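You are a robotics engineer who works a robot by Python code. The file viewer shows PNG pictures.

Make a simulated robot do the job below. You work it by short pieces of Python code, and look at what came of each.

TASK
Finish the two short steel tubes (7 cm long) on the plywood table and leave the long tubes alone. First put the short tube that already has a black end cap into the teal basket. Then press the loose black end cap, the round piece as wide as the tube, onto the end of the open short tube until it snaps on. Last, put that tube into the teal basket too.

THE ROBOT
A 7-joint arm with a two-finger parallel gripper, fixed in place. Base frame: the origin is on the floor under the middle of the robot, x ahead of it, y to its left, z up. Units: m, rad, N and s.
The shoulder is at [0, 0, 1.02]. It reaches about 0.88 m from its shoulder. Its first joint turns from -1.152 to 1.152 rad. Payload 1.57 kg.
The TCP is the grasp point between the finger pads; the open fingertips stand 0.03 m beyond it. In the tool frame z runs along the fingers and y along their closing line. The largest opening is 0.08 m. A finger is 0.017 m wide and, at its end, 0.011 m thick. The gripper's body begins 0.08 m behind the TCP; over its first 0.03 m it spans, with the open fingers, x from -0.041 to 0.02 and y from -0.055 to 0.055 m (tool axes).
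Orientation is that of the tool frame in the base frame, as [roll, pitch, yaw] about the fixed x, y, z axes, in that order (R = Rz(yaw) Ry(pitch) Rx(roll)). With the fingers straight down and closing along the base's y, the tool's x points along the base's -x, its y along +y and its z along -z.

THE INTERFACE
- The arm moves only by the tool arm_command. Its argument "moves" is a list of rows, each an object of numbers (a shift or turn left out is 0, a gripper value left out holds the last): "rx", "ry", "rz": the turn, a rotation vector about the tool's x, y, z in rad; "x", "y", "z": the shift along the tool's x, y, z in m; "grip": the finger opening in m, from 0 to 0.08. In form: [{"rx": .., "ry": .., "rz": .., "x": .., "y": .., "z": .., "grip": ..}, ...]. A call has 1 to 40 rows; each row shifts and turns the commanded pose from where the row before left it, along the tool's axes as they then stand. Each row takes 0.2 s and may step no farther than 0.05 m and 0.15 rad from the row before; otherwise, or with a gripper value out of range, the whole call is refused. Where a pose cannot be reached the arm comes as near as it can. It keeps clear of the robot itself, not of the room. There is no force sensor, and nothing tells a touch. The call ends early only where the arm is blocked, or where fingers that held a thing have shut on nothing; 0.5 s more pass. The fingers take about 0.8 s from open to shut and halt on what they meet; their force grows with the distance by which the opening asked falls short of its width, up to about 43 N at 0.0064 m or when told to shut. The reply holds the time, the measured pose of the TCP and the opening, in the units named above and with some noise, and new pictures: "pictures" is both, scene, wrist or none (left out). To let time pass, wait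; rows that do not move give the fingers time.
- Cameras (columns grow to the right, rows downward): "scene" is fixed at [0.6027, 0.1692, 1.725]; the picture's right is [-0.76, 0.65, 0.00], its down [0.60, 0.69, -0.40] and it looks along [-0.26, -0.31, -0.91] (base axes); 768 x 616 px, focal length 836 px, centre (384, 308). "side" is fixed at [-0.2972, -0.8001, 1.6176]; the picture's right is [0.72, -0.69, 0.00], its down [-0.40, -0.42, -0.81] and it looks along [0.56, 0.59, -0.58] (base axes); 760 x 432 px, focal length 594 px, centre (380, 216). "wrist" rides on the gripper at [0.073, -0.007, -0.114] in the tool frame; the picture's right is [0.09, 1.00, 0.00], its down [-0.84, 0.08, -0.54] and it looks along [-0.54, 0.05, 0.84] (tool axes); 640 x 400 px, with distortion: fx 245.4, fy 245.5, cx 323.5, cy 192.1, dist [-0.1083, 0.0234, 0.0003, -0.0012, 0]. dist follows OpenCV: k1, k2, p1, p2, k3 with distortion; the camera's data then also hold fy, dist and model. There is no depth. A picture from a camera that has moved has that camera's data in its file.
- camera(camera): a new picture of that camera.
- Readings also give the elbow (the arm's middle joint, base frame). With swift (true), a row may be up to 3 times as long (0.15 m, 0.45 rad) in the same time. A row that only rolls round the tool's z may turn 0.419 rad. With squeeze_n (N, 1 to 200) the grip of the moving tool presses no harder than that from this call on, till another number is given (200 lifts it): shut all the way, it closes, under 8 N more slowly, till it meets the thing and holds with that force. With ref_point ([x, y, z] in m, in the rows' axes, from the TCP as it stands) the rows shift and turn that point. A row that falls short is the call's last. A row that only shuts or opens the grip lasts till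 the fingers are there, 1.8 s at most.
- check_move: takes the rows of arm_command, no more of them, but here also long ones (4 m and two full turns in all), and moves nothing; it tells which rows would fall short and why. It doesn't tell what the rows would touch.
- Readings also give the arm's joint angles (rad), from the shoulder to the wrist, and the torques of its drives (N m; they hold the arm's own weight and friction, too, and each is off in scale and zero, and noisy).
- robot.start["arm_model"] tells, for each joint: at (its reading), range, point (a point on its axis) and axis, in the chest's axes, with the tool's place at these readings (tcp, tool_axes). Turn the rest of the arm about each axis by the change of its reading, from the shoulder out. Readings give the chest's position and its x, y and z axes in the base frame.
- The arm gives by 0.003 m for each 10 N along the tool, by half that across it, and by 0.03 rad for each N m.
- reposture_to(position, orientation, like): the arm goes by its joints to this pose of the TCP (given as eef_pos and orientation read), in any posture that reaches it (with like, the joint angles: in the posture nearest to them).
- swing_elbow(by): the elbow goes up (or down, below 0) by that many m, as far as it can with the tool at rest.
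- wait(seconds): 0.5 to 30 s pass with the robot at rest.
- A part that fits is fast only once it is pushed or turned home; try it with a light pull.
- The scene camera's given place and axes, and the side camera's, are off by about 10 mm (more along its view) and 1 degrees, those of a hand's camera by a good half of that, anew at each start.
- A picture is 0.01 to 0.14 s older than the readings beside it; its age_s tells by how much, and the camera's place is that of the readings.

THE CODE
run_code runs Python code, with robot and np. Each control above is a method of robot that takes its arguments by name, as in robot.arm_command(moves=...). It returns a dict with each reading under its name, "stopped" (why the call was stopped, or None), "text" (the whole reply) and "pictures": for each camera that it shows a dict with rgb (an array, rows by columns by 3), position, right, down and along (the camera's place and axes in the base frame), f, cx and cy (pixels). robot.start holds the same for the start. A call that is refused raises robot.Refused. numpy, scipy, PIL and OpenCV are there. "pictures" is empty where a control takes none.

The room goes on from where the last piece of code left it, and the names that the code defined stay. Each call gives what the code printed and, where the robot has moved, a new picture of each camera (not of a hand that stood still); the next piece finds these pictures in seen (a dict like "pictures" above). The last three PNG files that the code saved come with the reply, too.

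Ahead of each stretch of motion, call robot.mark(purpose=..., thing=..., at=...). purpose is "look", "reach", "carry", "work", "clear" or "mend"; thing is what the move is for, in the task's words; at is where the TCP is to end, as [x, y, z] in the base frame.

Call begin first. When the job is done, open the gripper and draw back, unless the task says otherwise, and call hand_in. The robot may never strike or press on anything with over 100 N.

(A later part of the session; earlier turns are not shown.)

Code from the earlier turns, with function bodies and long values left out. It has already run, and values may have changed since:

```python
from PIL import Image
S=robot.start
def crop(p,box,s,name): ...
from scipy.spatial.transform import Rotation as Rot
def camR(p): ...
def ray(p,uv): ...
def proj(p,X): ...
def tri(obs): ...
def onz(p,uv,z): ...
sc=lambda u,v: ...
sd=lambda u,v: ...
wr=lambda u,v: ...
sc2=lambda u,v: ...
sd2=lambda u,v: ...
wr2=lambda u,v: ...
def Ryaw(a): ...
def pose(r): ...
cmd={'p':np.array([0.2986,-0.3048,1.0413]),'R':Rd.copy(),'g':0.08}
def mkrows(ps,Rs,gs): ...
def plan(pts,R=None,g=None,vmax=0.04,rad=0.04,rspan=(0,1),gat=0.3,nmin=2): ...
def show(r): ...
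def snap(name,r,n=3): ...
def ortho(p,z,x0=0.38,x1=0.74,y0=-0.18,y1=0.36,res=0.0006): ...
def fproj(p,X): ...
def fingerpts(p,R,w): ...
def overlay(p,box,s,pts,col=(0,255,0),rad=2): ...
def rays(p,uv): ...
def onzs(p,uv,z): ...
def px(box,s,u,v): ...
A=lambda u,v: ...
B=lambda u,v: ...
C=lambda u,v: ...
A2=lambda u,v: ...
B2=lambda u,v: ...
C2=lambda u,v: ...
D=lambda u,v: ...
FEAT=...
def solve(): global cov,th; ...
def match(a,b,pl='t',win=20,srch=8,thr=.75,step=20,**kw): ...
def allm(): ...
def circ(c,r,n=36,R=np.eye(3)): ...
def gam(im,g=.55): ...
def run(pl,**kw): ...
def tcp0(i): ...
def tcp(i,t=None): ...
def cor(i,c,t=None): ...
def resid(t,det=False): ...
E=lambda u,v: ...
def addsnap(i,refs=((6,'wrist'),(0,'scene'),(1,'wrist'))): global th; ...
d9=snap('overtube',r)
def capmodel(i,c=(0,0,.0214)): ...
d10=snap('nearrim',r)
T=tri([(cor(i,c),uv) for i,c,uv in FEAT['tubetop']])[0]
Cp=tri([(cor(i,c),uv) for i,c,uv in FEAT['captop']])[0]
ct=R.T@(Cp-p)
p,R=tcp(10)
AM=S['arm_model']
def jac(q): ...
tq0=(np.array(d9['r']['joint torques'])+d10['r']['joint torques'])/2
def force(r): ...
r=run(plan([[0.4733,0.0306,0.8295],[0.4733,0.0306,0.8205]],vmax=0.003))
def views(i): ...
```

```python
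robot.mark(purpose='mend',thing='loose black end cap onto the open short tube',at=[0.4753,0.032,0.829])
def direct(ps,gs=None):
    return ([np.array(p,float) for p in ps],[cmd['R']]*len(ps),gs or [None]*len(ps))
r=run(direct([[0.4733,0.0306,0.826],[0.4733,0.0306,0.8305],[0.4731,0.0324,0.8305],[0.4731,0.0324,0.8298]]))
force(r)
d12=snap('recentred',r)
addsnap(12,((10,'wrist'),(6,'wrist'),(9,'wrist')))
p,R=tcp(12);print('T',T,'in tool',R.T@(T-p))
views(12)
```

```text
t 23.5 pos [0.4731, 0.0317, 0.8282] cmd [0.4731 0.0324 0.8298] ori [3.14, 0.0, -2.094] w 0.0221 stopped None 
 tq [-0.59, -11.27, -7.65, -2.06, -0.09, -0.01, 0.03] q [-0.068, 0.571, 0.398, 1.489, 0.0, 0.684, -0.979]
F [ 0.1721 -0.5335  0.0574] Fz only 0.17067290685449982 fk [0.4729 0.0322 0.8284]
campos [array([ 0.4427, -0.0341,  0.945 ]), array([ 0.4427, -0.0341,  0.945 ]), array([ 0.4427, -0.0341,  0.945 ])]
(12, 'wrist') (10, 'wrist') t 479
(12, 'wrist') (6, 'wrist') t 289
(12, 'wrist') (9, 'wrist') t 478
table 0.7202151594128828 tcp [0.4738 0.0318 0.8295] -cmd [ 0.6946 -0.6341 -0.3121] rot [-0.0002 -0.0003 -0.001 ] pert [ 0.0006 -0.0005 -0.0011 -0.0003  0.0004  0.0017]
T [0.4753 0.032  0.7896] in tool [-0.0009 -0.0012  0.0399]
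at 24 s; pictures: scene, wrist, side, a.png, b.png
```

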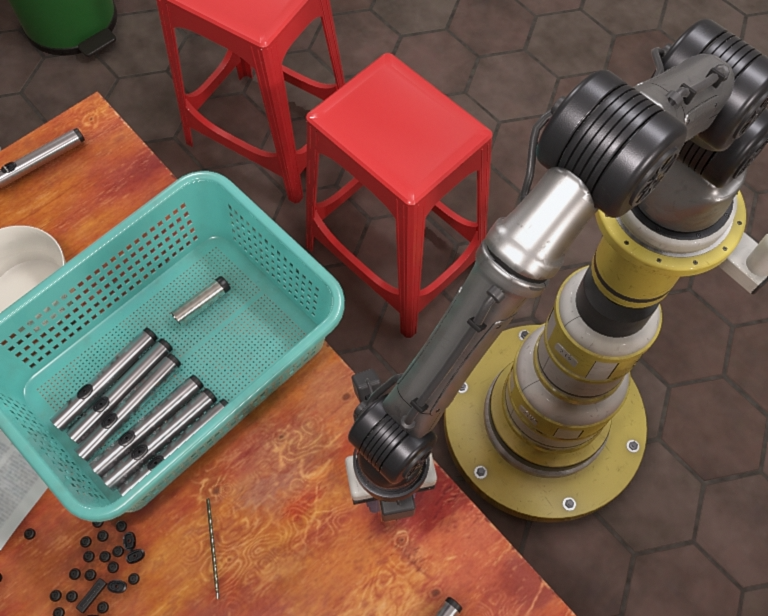

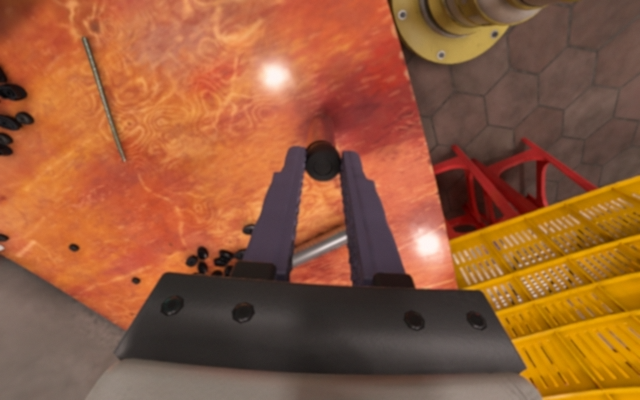

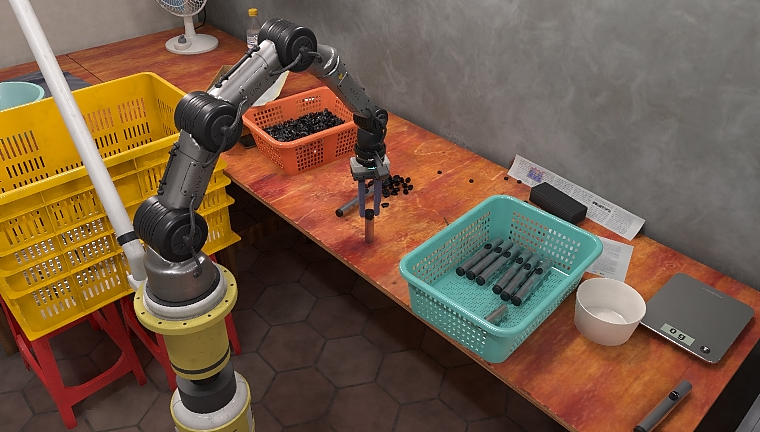

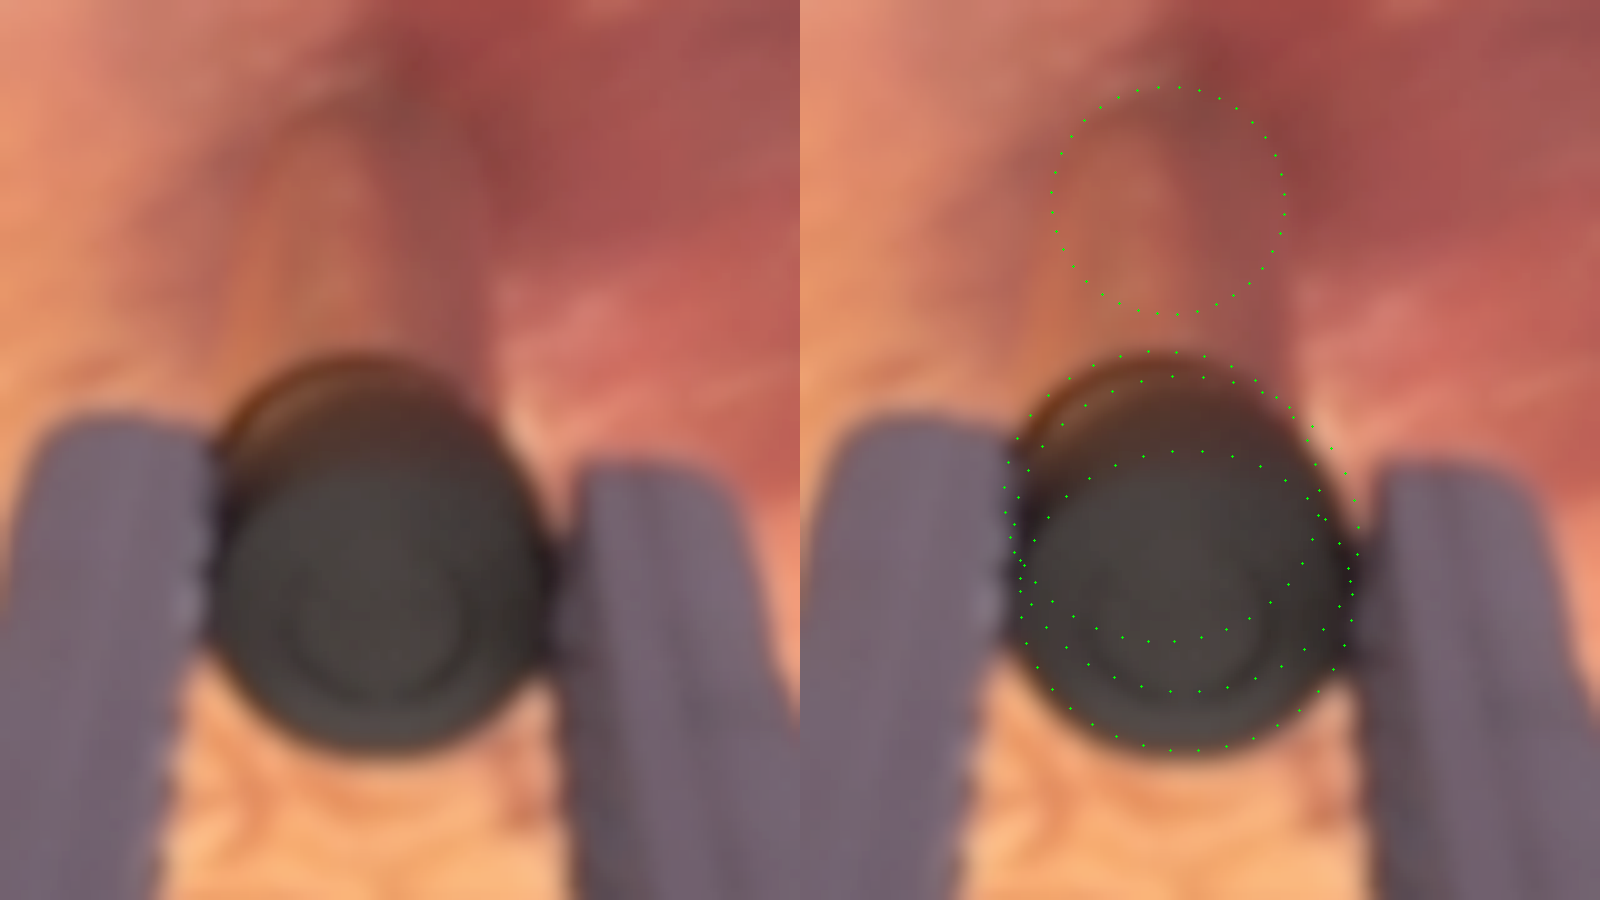

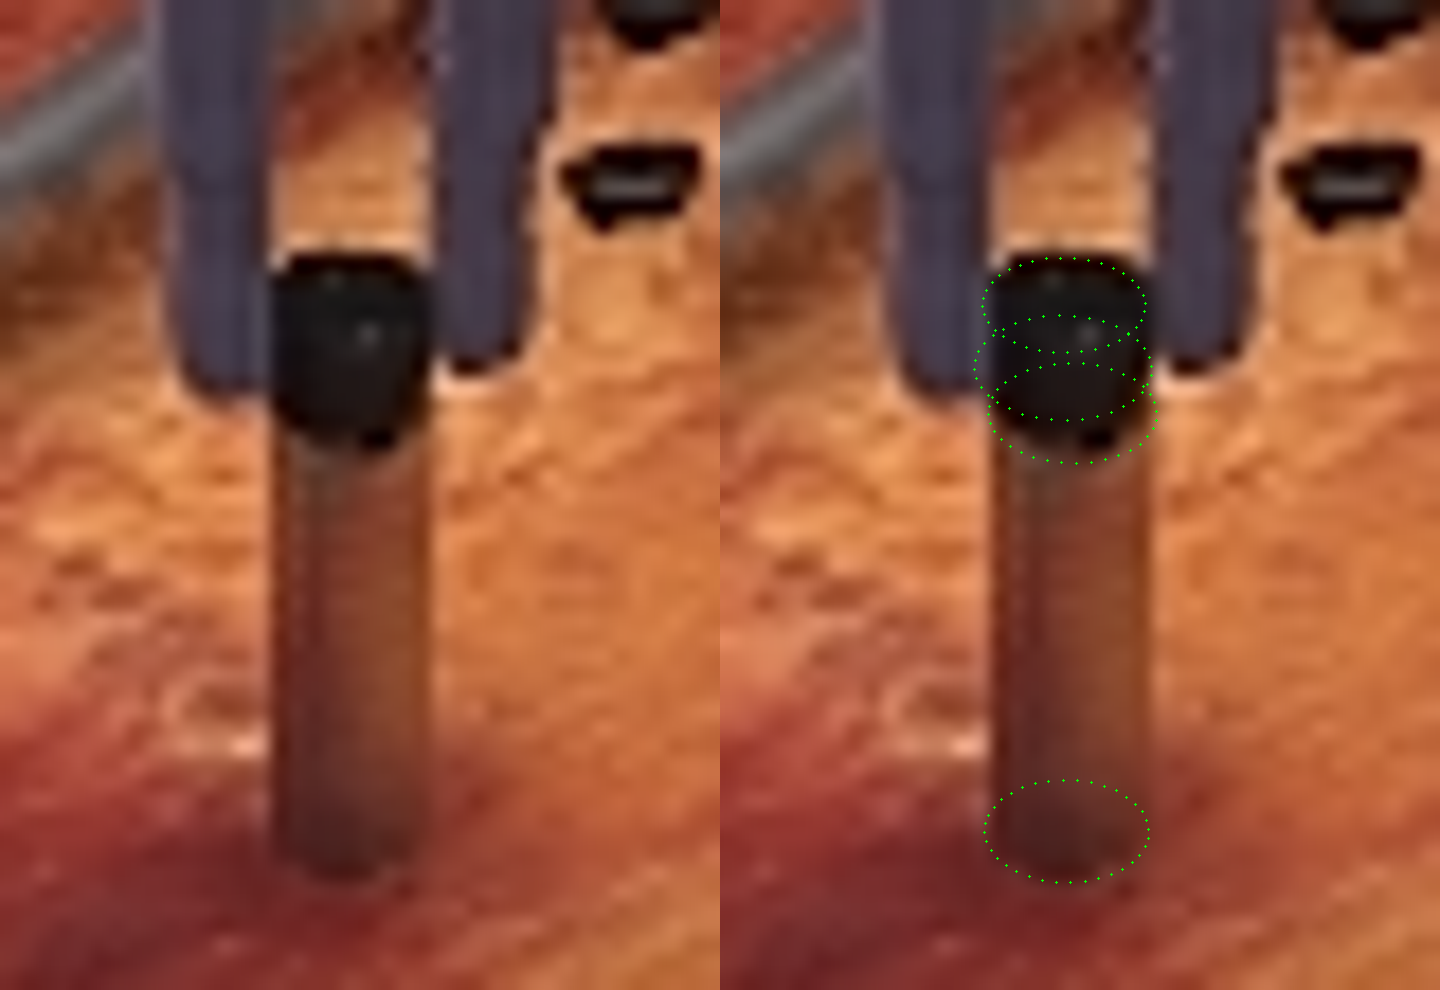

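```python
robot.mark(purpose='work',thing='loose black end cap onto the open short tube',at=[0.4753,0.032,0.821])
r=run(direct([[0.4742,0.0326,0.8292],[0.4742,0.0326,0.828],[0.4742,0.0326,0.8265],[0.4742,0.0326,0.825]]))
force(r)
d13=snap('mouth',r)
addsnap(13,((10,'wrist'),(6,'wrist'),(9,'wrist')))
p,R=tcp(13);print('T',T,'in tool',R.T@(T-p))
views(13)
```

```text
t 24.6 pos [0.4747, 0.0327, 0.8257] cmd [0.4742 0.0326 0.825 ] ori [3.141, 0.002, -2.094] w 0.0221 stopped None 
 tq [0.18, -10.54, -6.86, -1.76, -0.01, 0.03, 0.0] q [-0.07, 0.579, 0.398, 1.48, 0.0, 0.681, -0.977]
F [0.1806 0.8778 1.6864] Fz only 1.8880923621473773 fk [0.4758 0.0334 0.8265]
campos [array([ 0.4458, -0.0343,  0.9401]), array([ 0.4458, -0.0343,  0.9401]), array([ 0.4458, -0.0343,  0.9401])]
(13, 'wrist') (10, 'wrist') t 469
(13, 'wrist') (6, 'wrist') t 281
(13, 'wrist') (9, 'wrist') t 456
table 0.7200966655500699 tcp [0.4759 0.0328 0.826 ] -cmd [1.656  0.2002 1.0011] rot [ 0.0002 -0.0019 -0.0004] pert [-0.0004  0.0007  0.0003  0.001   0.0004 -0.0013]
T [0.4753 0.032  0.7896] in tool [0.001  0.0001 0.0364]
at 25 s; pictures: scene, wrist, side, a.png, b.png
```

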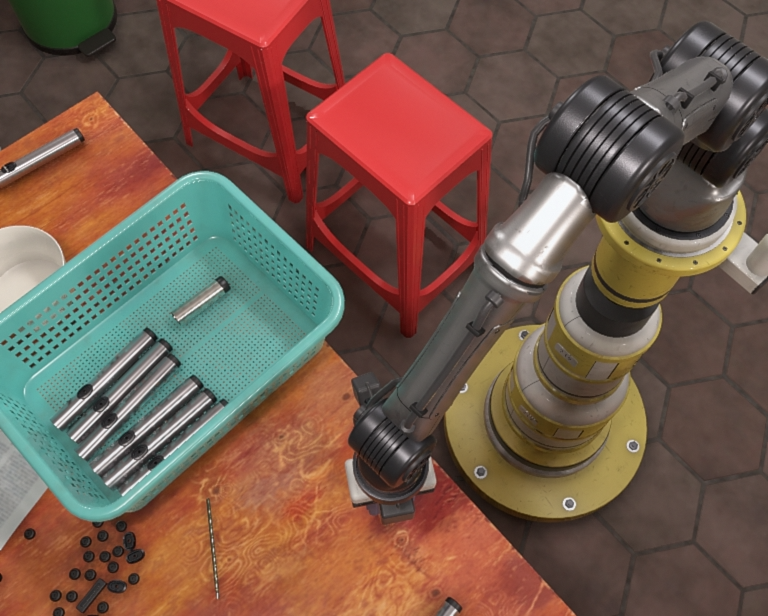

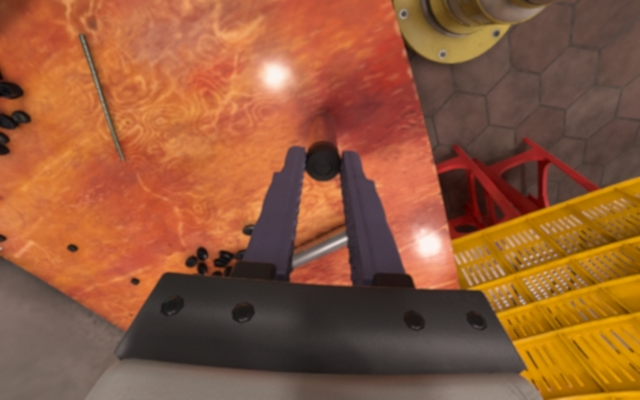

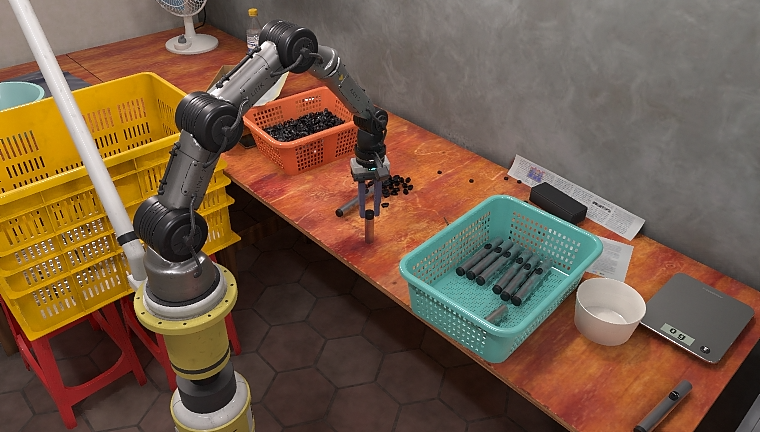

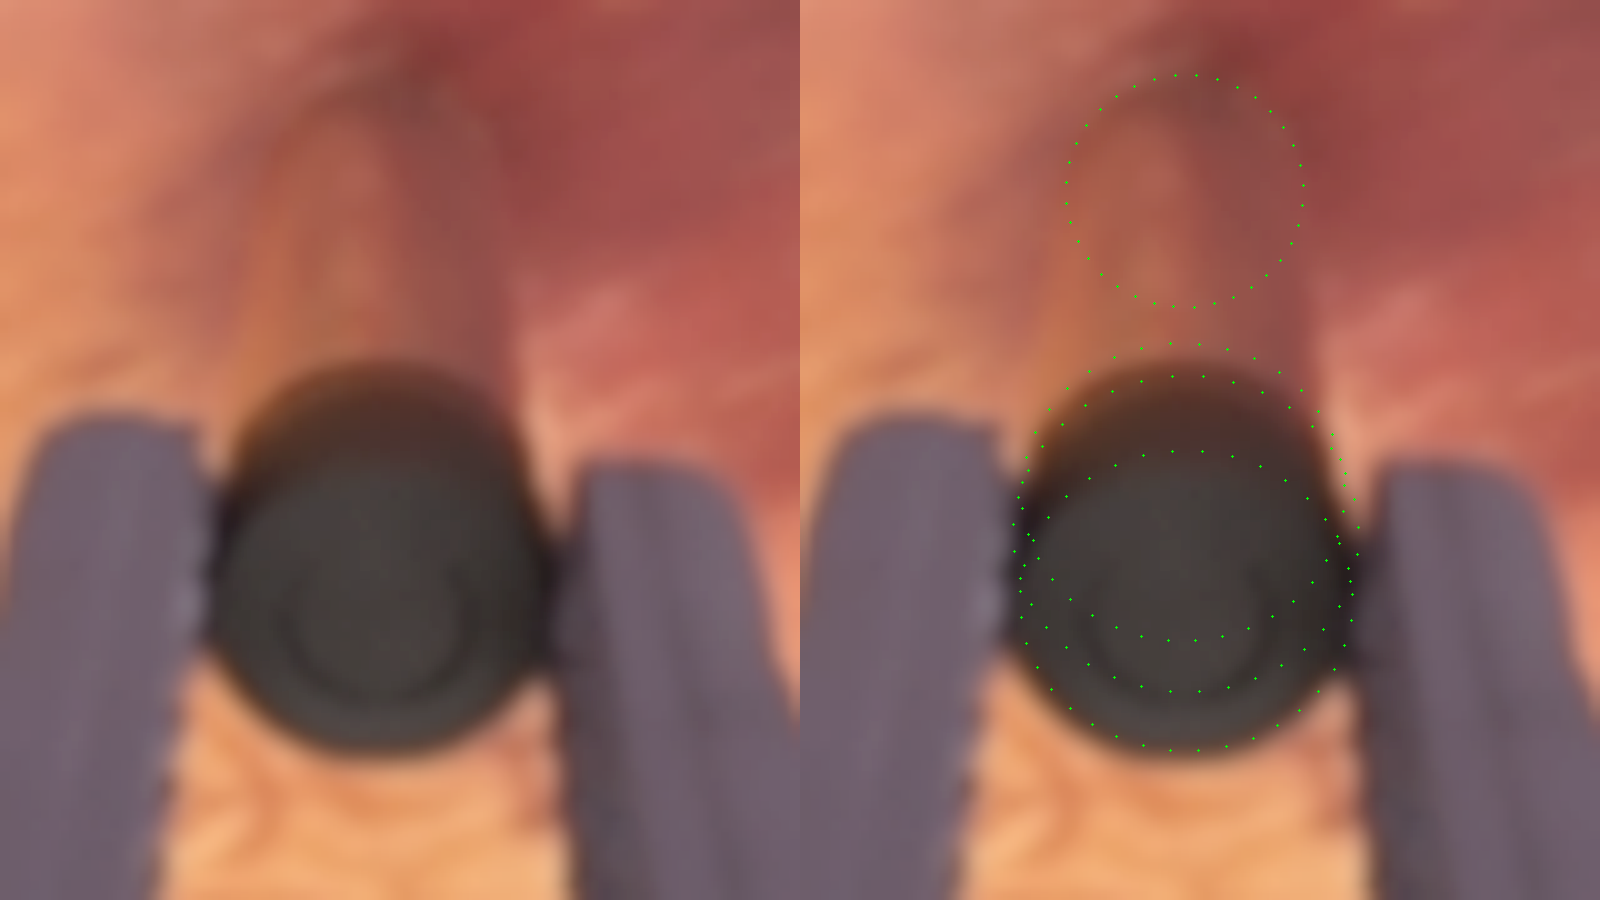

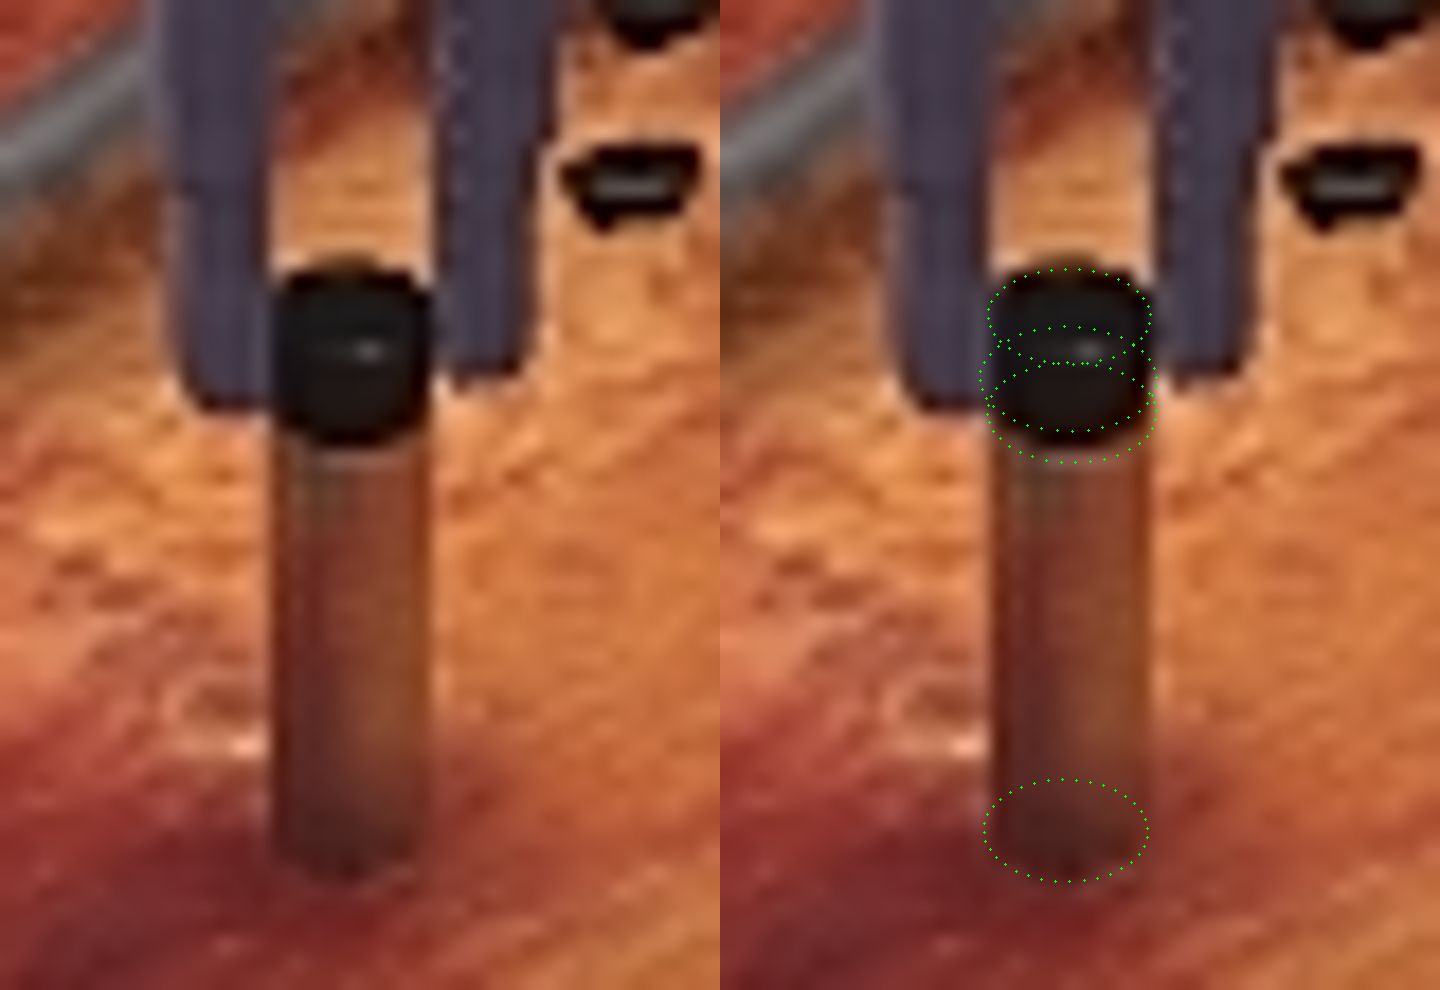

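```python
r=run(direct([[0.4739,0.0321,0.8240],[0.4739,0.0321,0.822],[0.4739,0.0321,0.820],[0.4739,0.0321,0.818]]))
force(r)
d14=snap('press1',r)
addsnap(14,((10,'wrist'),(6,'wrist'),(9,'wrist')))
p,R=tcp(14);print('T',T,'in tool',R.T@(T-p))
views(14)
```

```text
t 25.6 pos [0.4774, 0.0348, 0.8251] cmd [0.4739 0.0321 0.818 ] ori [-3.138, 0.0, -2.095] w 0.0221 stopped None 
 tq [-0.43, -3.6, -3.46, -0.51, -0.05, -0.48, 0.01] q [-0.068, 0.581, 0.4, 1.478, 0.0, 0.679, -0.977]
F [-3.9972 -0.5368 17.0368] Fz only 13.667215827118957 fk [0.4761 0.0324 0.8252]
campos [array([ 0.4469, -0.0332,  0.9392]), array([ 0.4469, -0.0332,  0.9392]), array([ 0.4469, -0.0332,  0.9392])]
(14, 'wrist') (10, 'wrist') t 466
(14, 'wrist') (6, 'wrist') t 271
(14, 'wrist') (9, 'wrist') t 455
table 0.720045070419624 tcp [0.4765 0.0327 0.8257] -cmd [2.5639 0.5534 7.6658] rot [ 0.0006 -0.0042 -0.0007] pert [-0.0013 -0.0007  0.0006 -0.0008 -0.0002  0.0016]
T [0.4753 0.032  0.7896] in tool [0.0013 0.0008 0.0361]
at 26 s; pictures: scene, wrist, side, a.png, b.png
```

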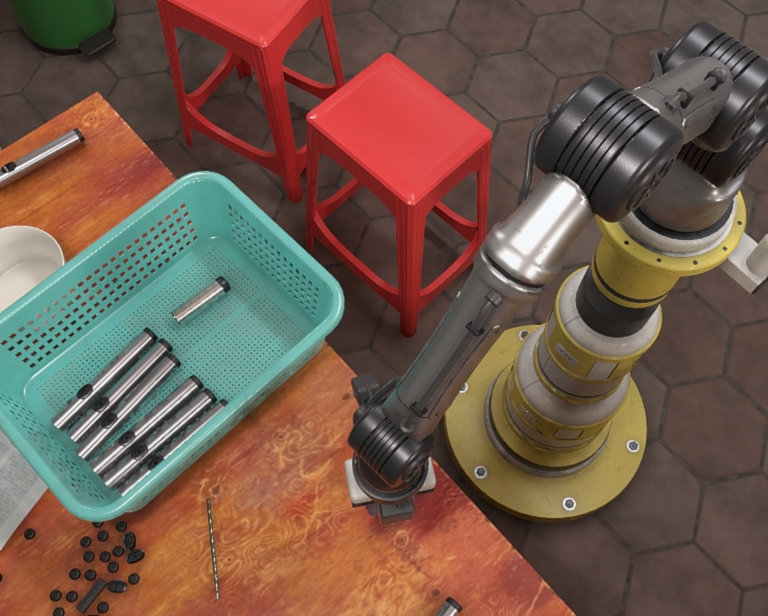

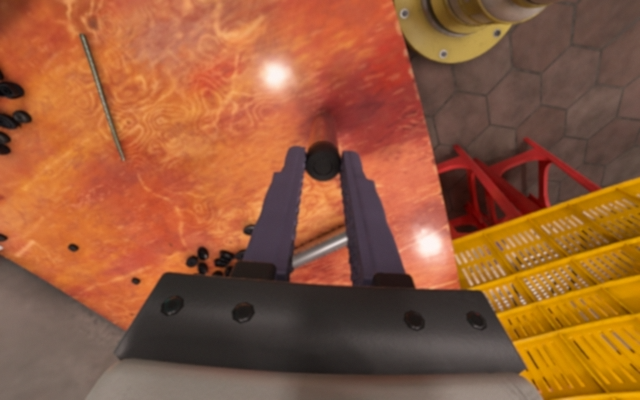

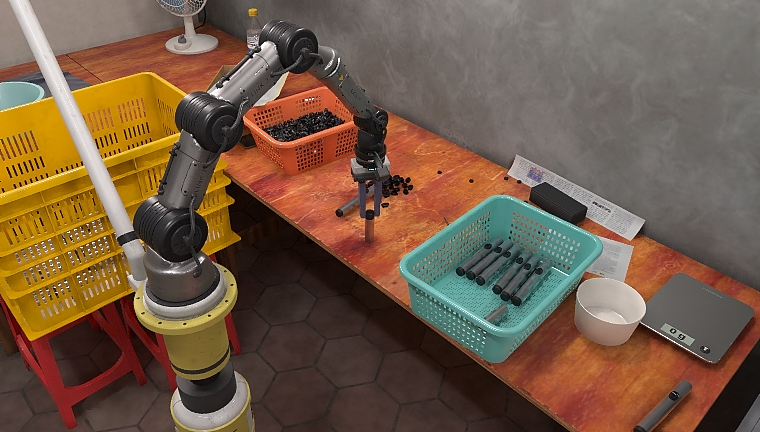

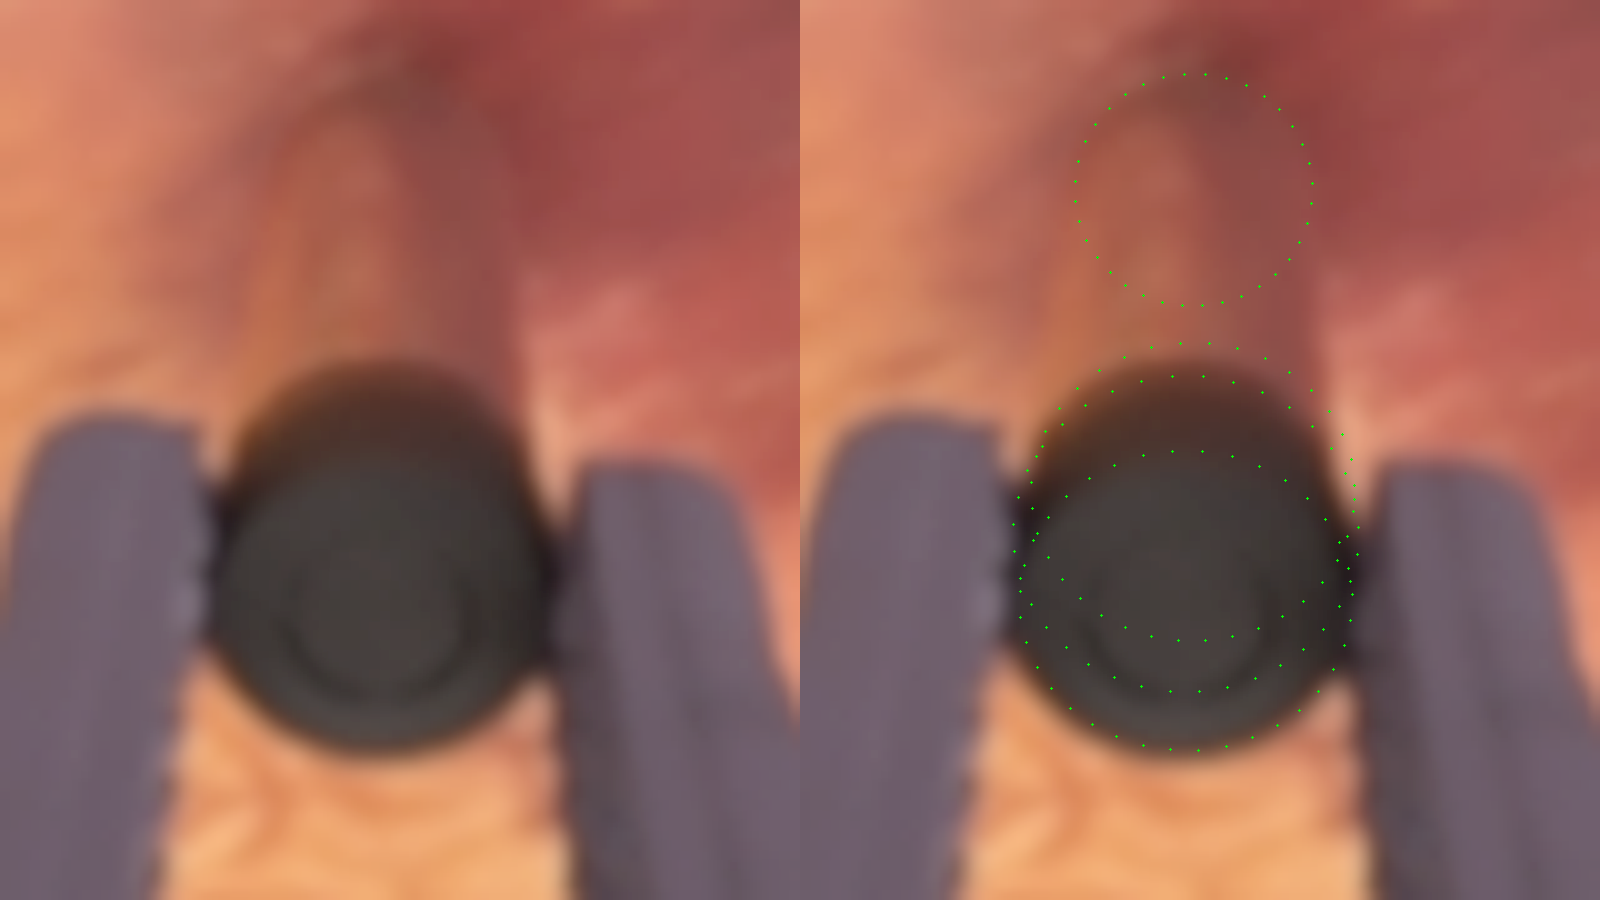

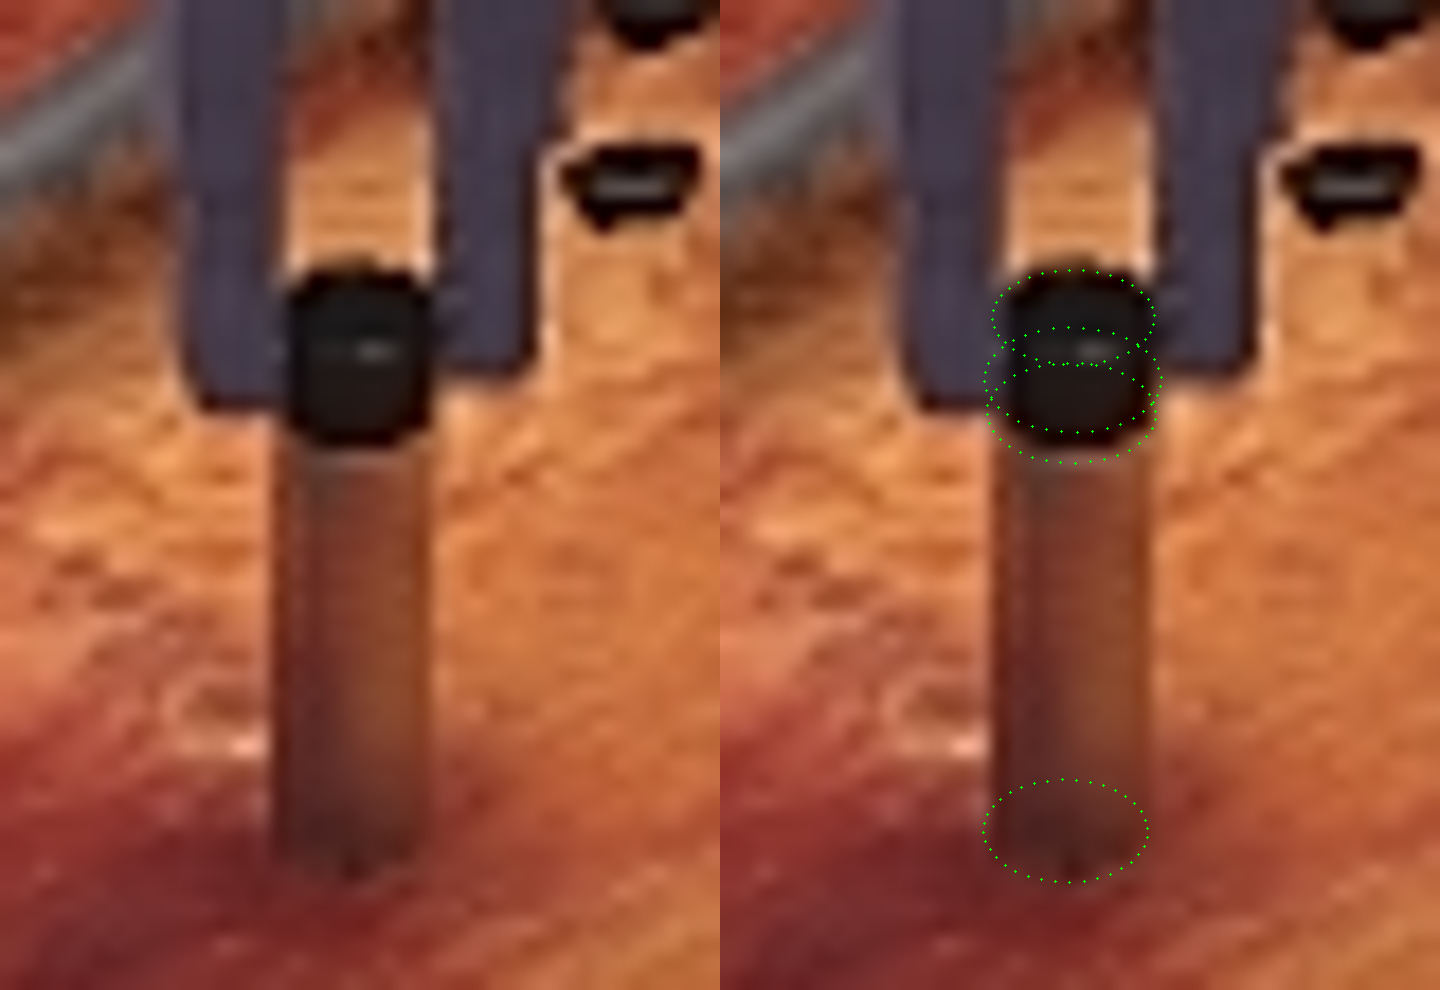

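```python
r=run(direct([[0.4730,0.0319,0.817],[0.4726,0.0319,0.815],[0.4723,0.0319,0.813],[0.4720,0.0319,0.811]]))
force(r)
d15=snap('press2',r)
addsnap(15,((10,'wrist'),(6,'wrist'),(9,'wrist')))
p,R=tcp(15);print('T',T,'in tool',R.T@(T-p))
views(15)
```

```text
t 26.8 pos [0.4746, 0.0313, 0.8216] cmd [0.472  0.0319 0.811 ] ori [-3.134, 0.005, -2.095] w 0.0221 stopped None 
 tq [0.12, -2.11, -1.7, 0.59, 0.0, -0.61, -0.03] q [-0.068, 0.583, 0.407, 1.484, 0.0, 0.661, -0.981]
F [-3.2643  0.5298 20.3796] Fz only 17.63733135791694 fk [0.4746 0.0323 0.8204]
campos [array([ 0.4445, -0.0329,  0.9346]), array([ 0.4445, -0.0329,  0.9346]), array([ 0.4445, -0.0329,  0.9346])]
(15, 'wrist') (10, 'wrist') t 453
(15, 'wrist') (6, 'wrist') t 272
(15, 'wrist') (9, 'wrist') t 442
table 0.7200263173780082 tcp [0.4758 0.0323 0.8217] -cmd [ 3.8135  0.3744 10.6879] rot [ 0.0007 -0.0083 -0.    ] pert [ 0.0004 -0.0014  0.0012 -0.0003 -0.0024 -0.0004]
T [0.4753 0.032  0.7896] in tool [0.0007 0.0005 0.0321]
at 27 s; pictures: scene, wrist, side, a.png, b.png
```

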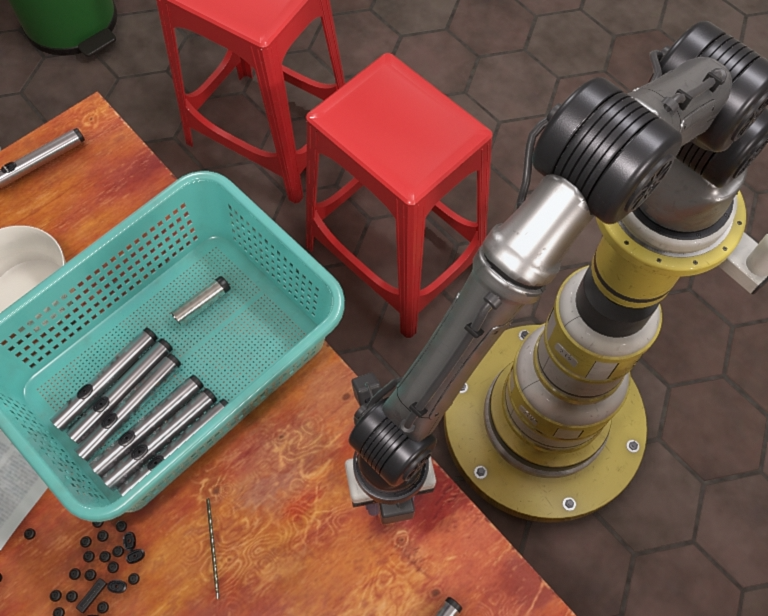

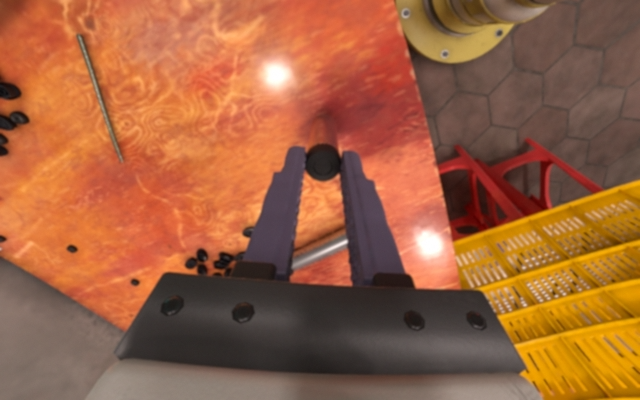

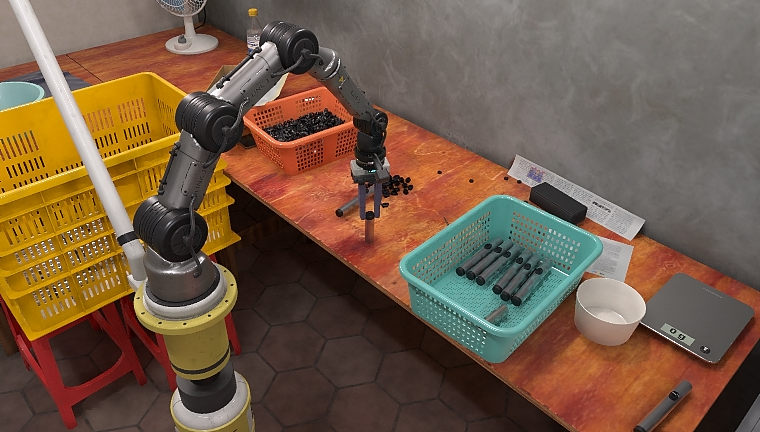

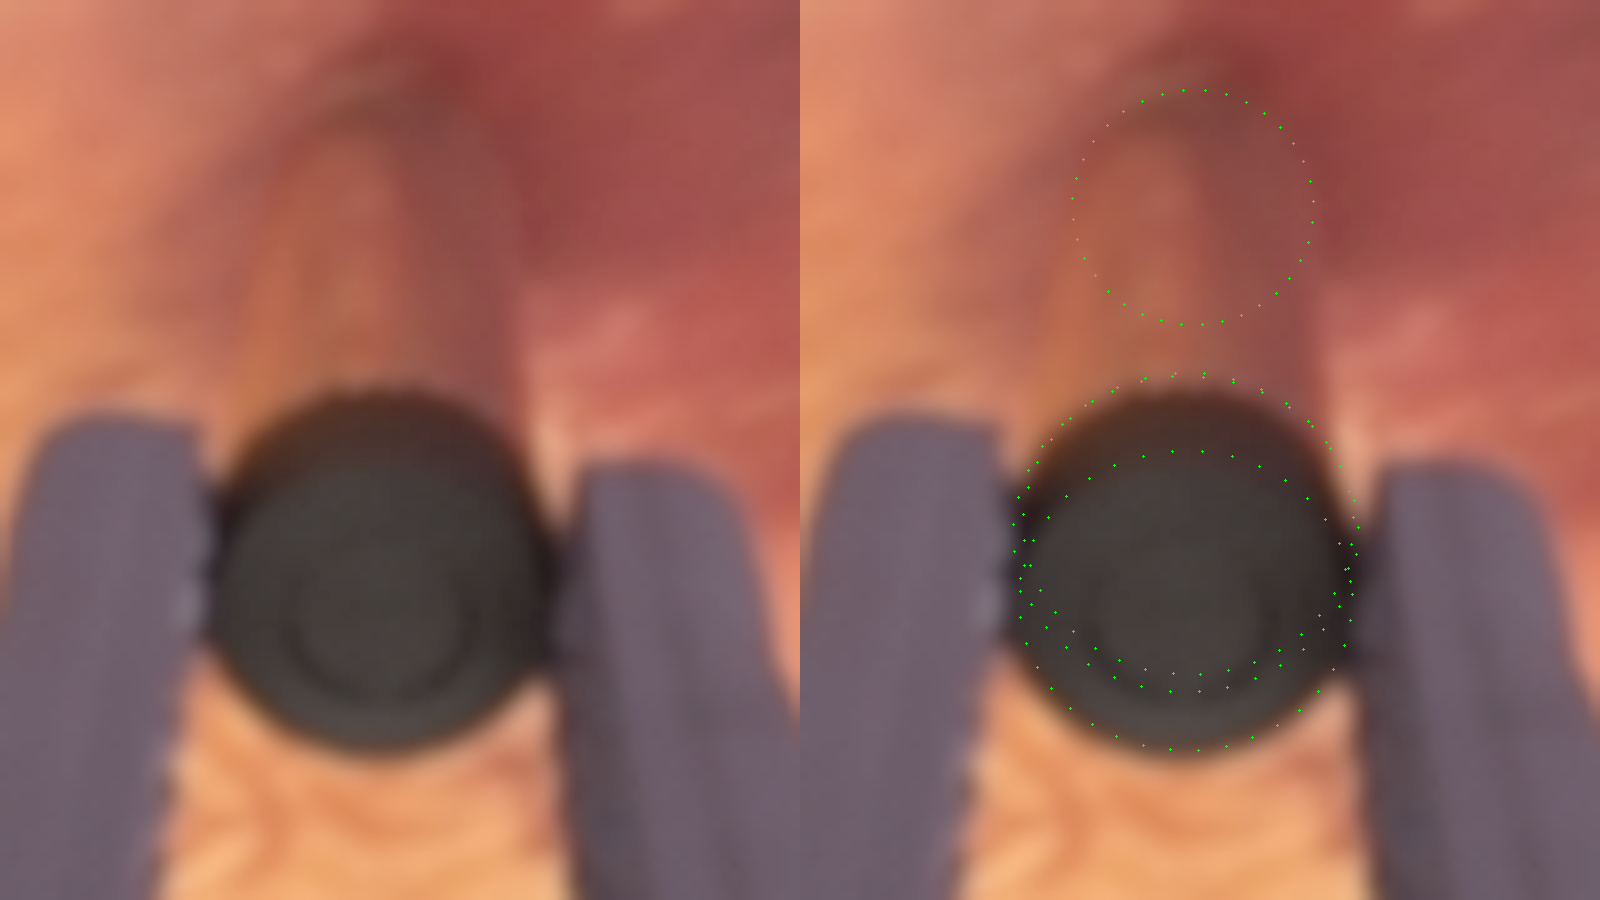

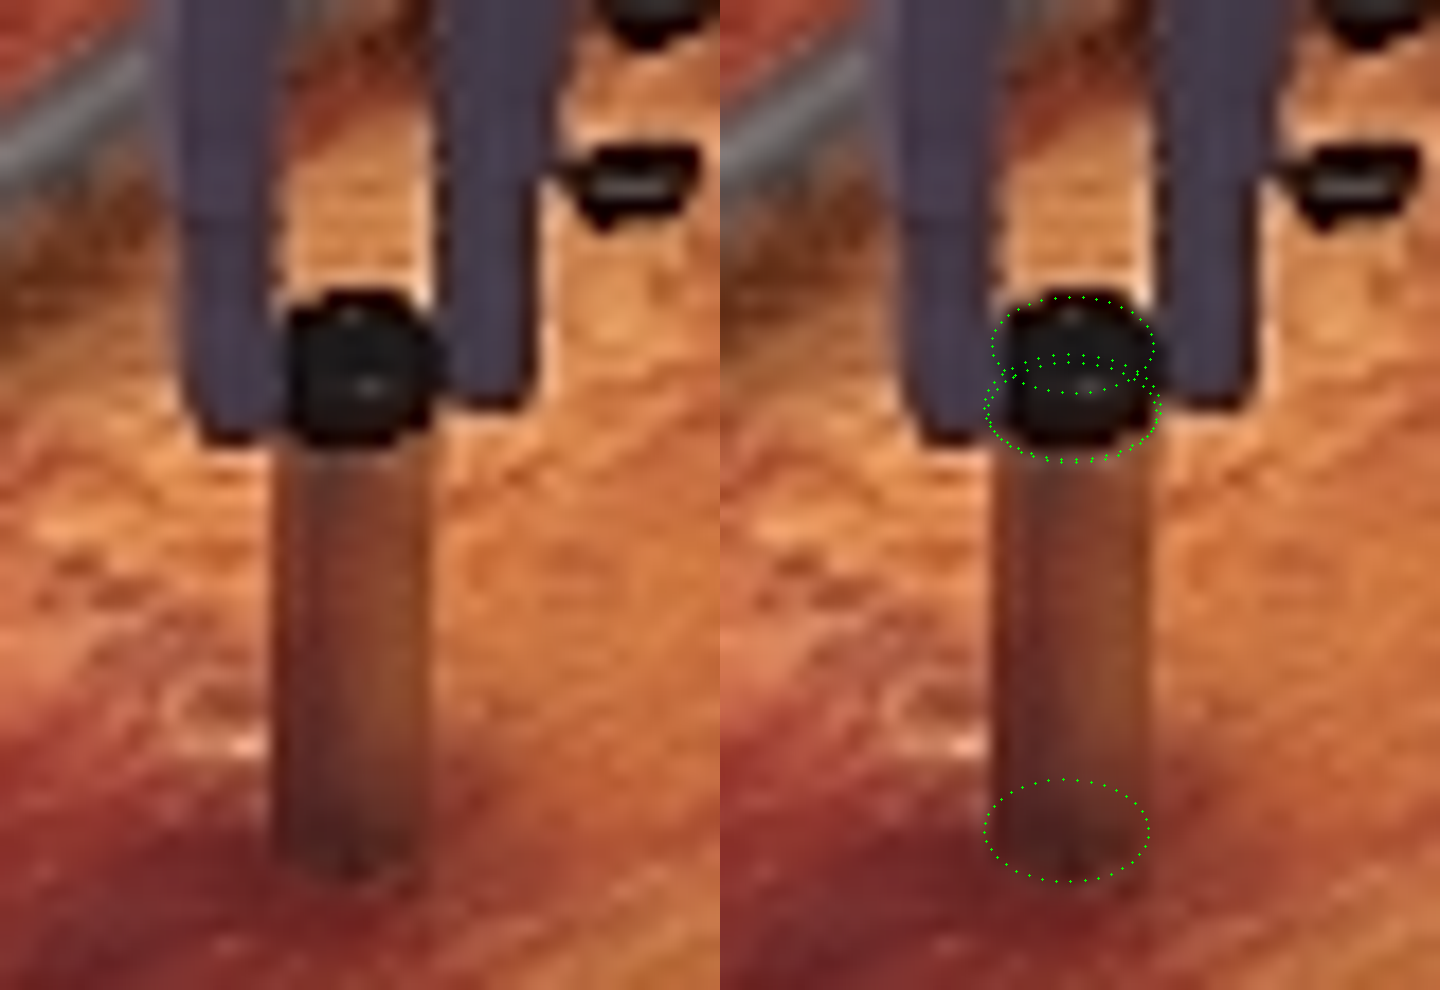

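```python
r=run(direct([[0.4712,0.0319,0.8085],[0.4705,0.0319,0.806]]))
force(r)
d16=snap('press3',r)
addsnap(16,((15,'wrist'),(6,'wrist'),(9,'wrist')))
print('prev',tcp(15)[0],tcp(14)[0],tcp(11)[0])
p,R=tcp(16);print('T',T,'in tool',R.T@(T-p))
views(16)
```

```text
t 27.6 pos [0.4741, 0.0316, 0.8176] cmd [0.4705 0.0319 0.806 ] ori [-3.133, 0.008, -2.094] w 0.0225 stopped None 
 tq [-0.78, -0.41, -0.43, 0.9, -0.15, -0.51, 0.06] q [-0.066, 0.586, 0.41, 1.484, 0.002, 0.651, -0.981]
F [-3.7202 -1.1229 24.1746] Fz only 20.93120377950242 fk [0.4752 0.0317 0.8179]
campos [array([ 0.4436, -0.0333,  0.9321]), array([ 0.4436, -0.0333,  0.9321]), array([ 0.4436, -0.0333,  0.9321])]
(16, 'wrist') (15, 'wrist') t 451
(16, 'wrist') (6, 'wrist') t 271
(16, 'wrist') (9, 'wrist') t 435
table 0.7199902846370863 tcp [0.4755 0.0324 0.819 ] -cmd [ 4.963   0.5138 13.0103] rot [ 0.0024 -0.0106 -0.0003] pert [ 0.0003 -0.0007  0.001   0.0027 -0.0001  0.0001]
prev [0.4757 0.0324 0.8216] [0.4763 0.0329 0.8255] [0.4757 0.0303 0.8272]
T [0.4753 0.032  0.7896] in tool [0.0007 0.0001 0.0294]
at 28 s; pictures: scene, wrist, side, a.png, b.png
```

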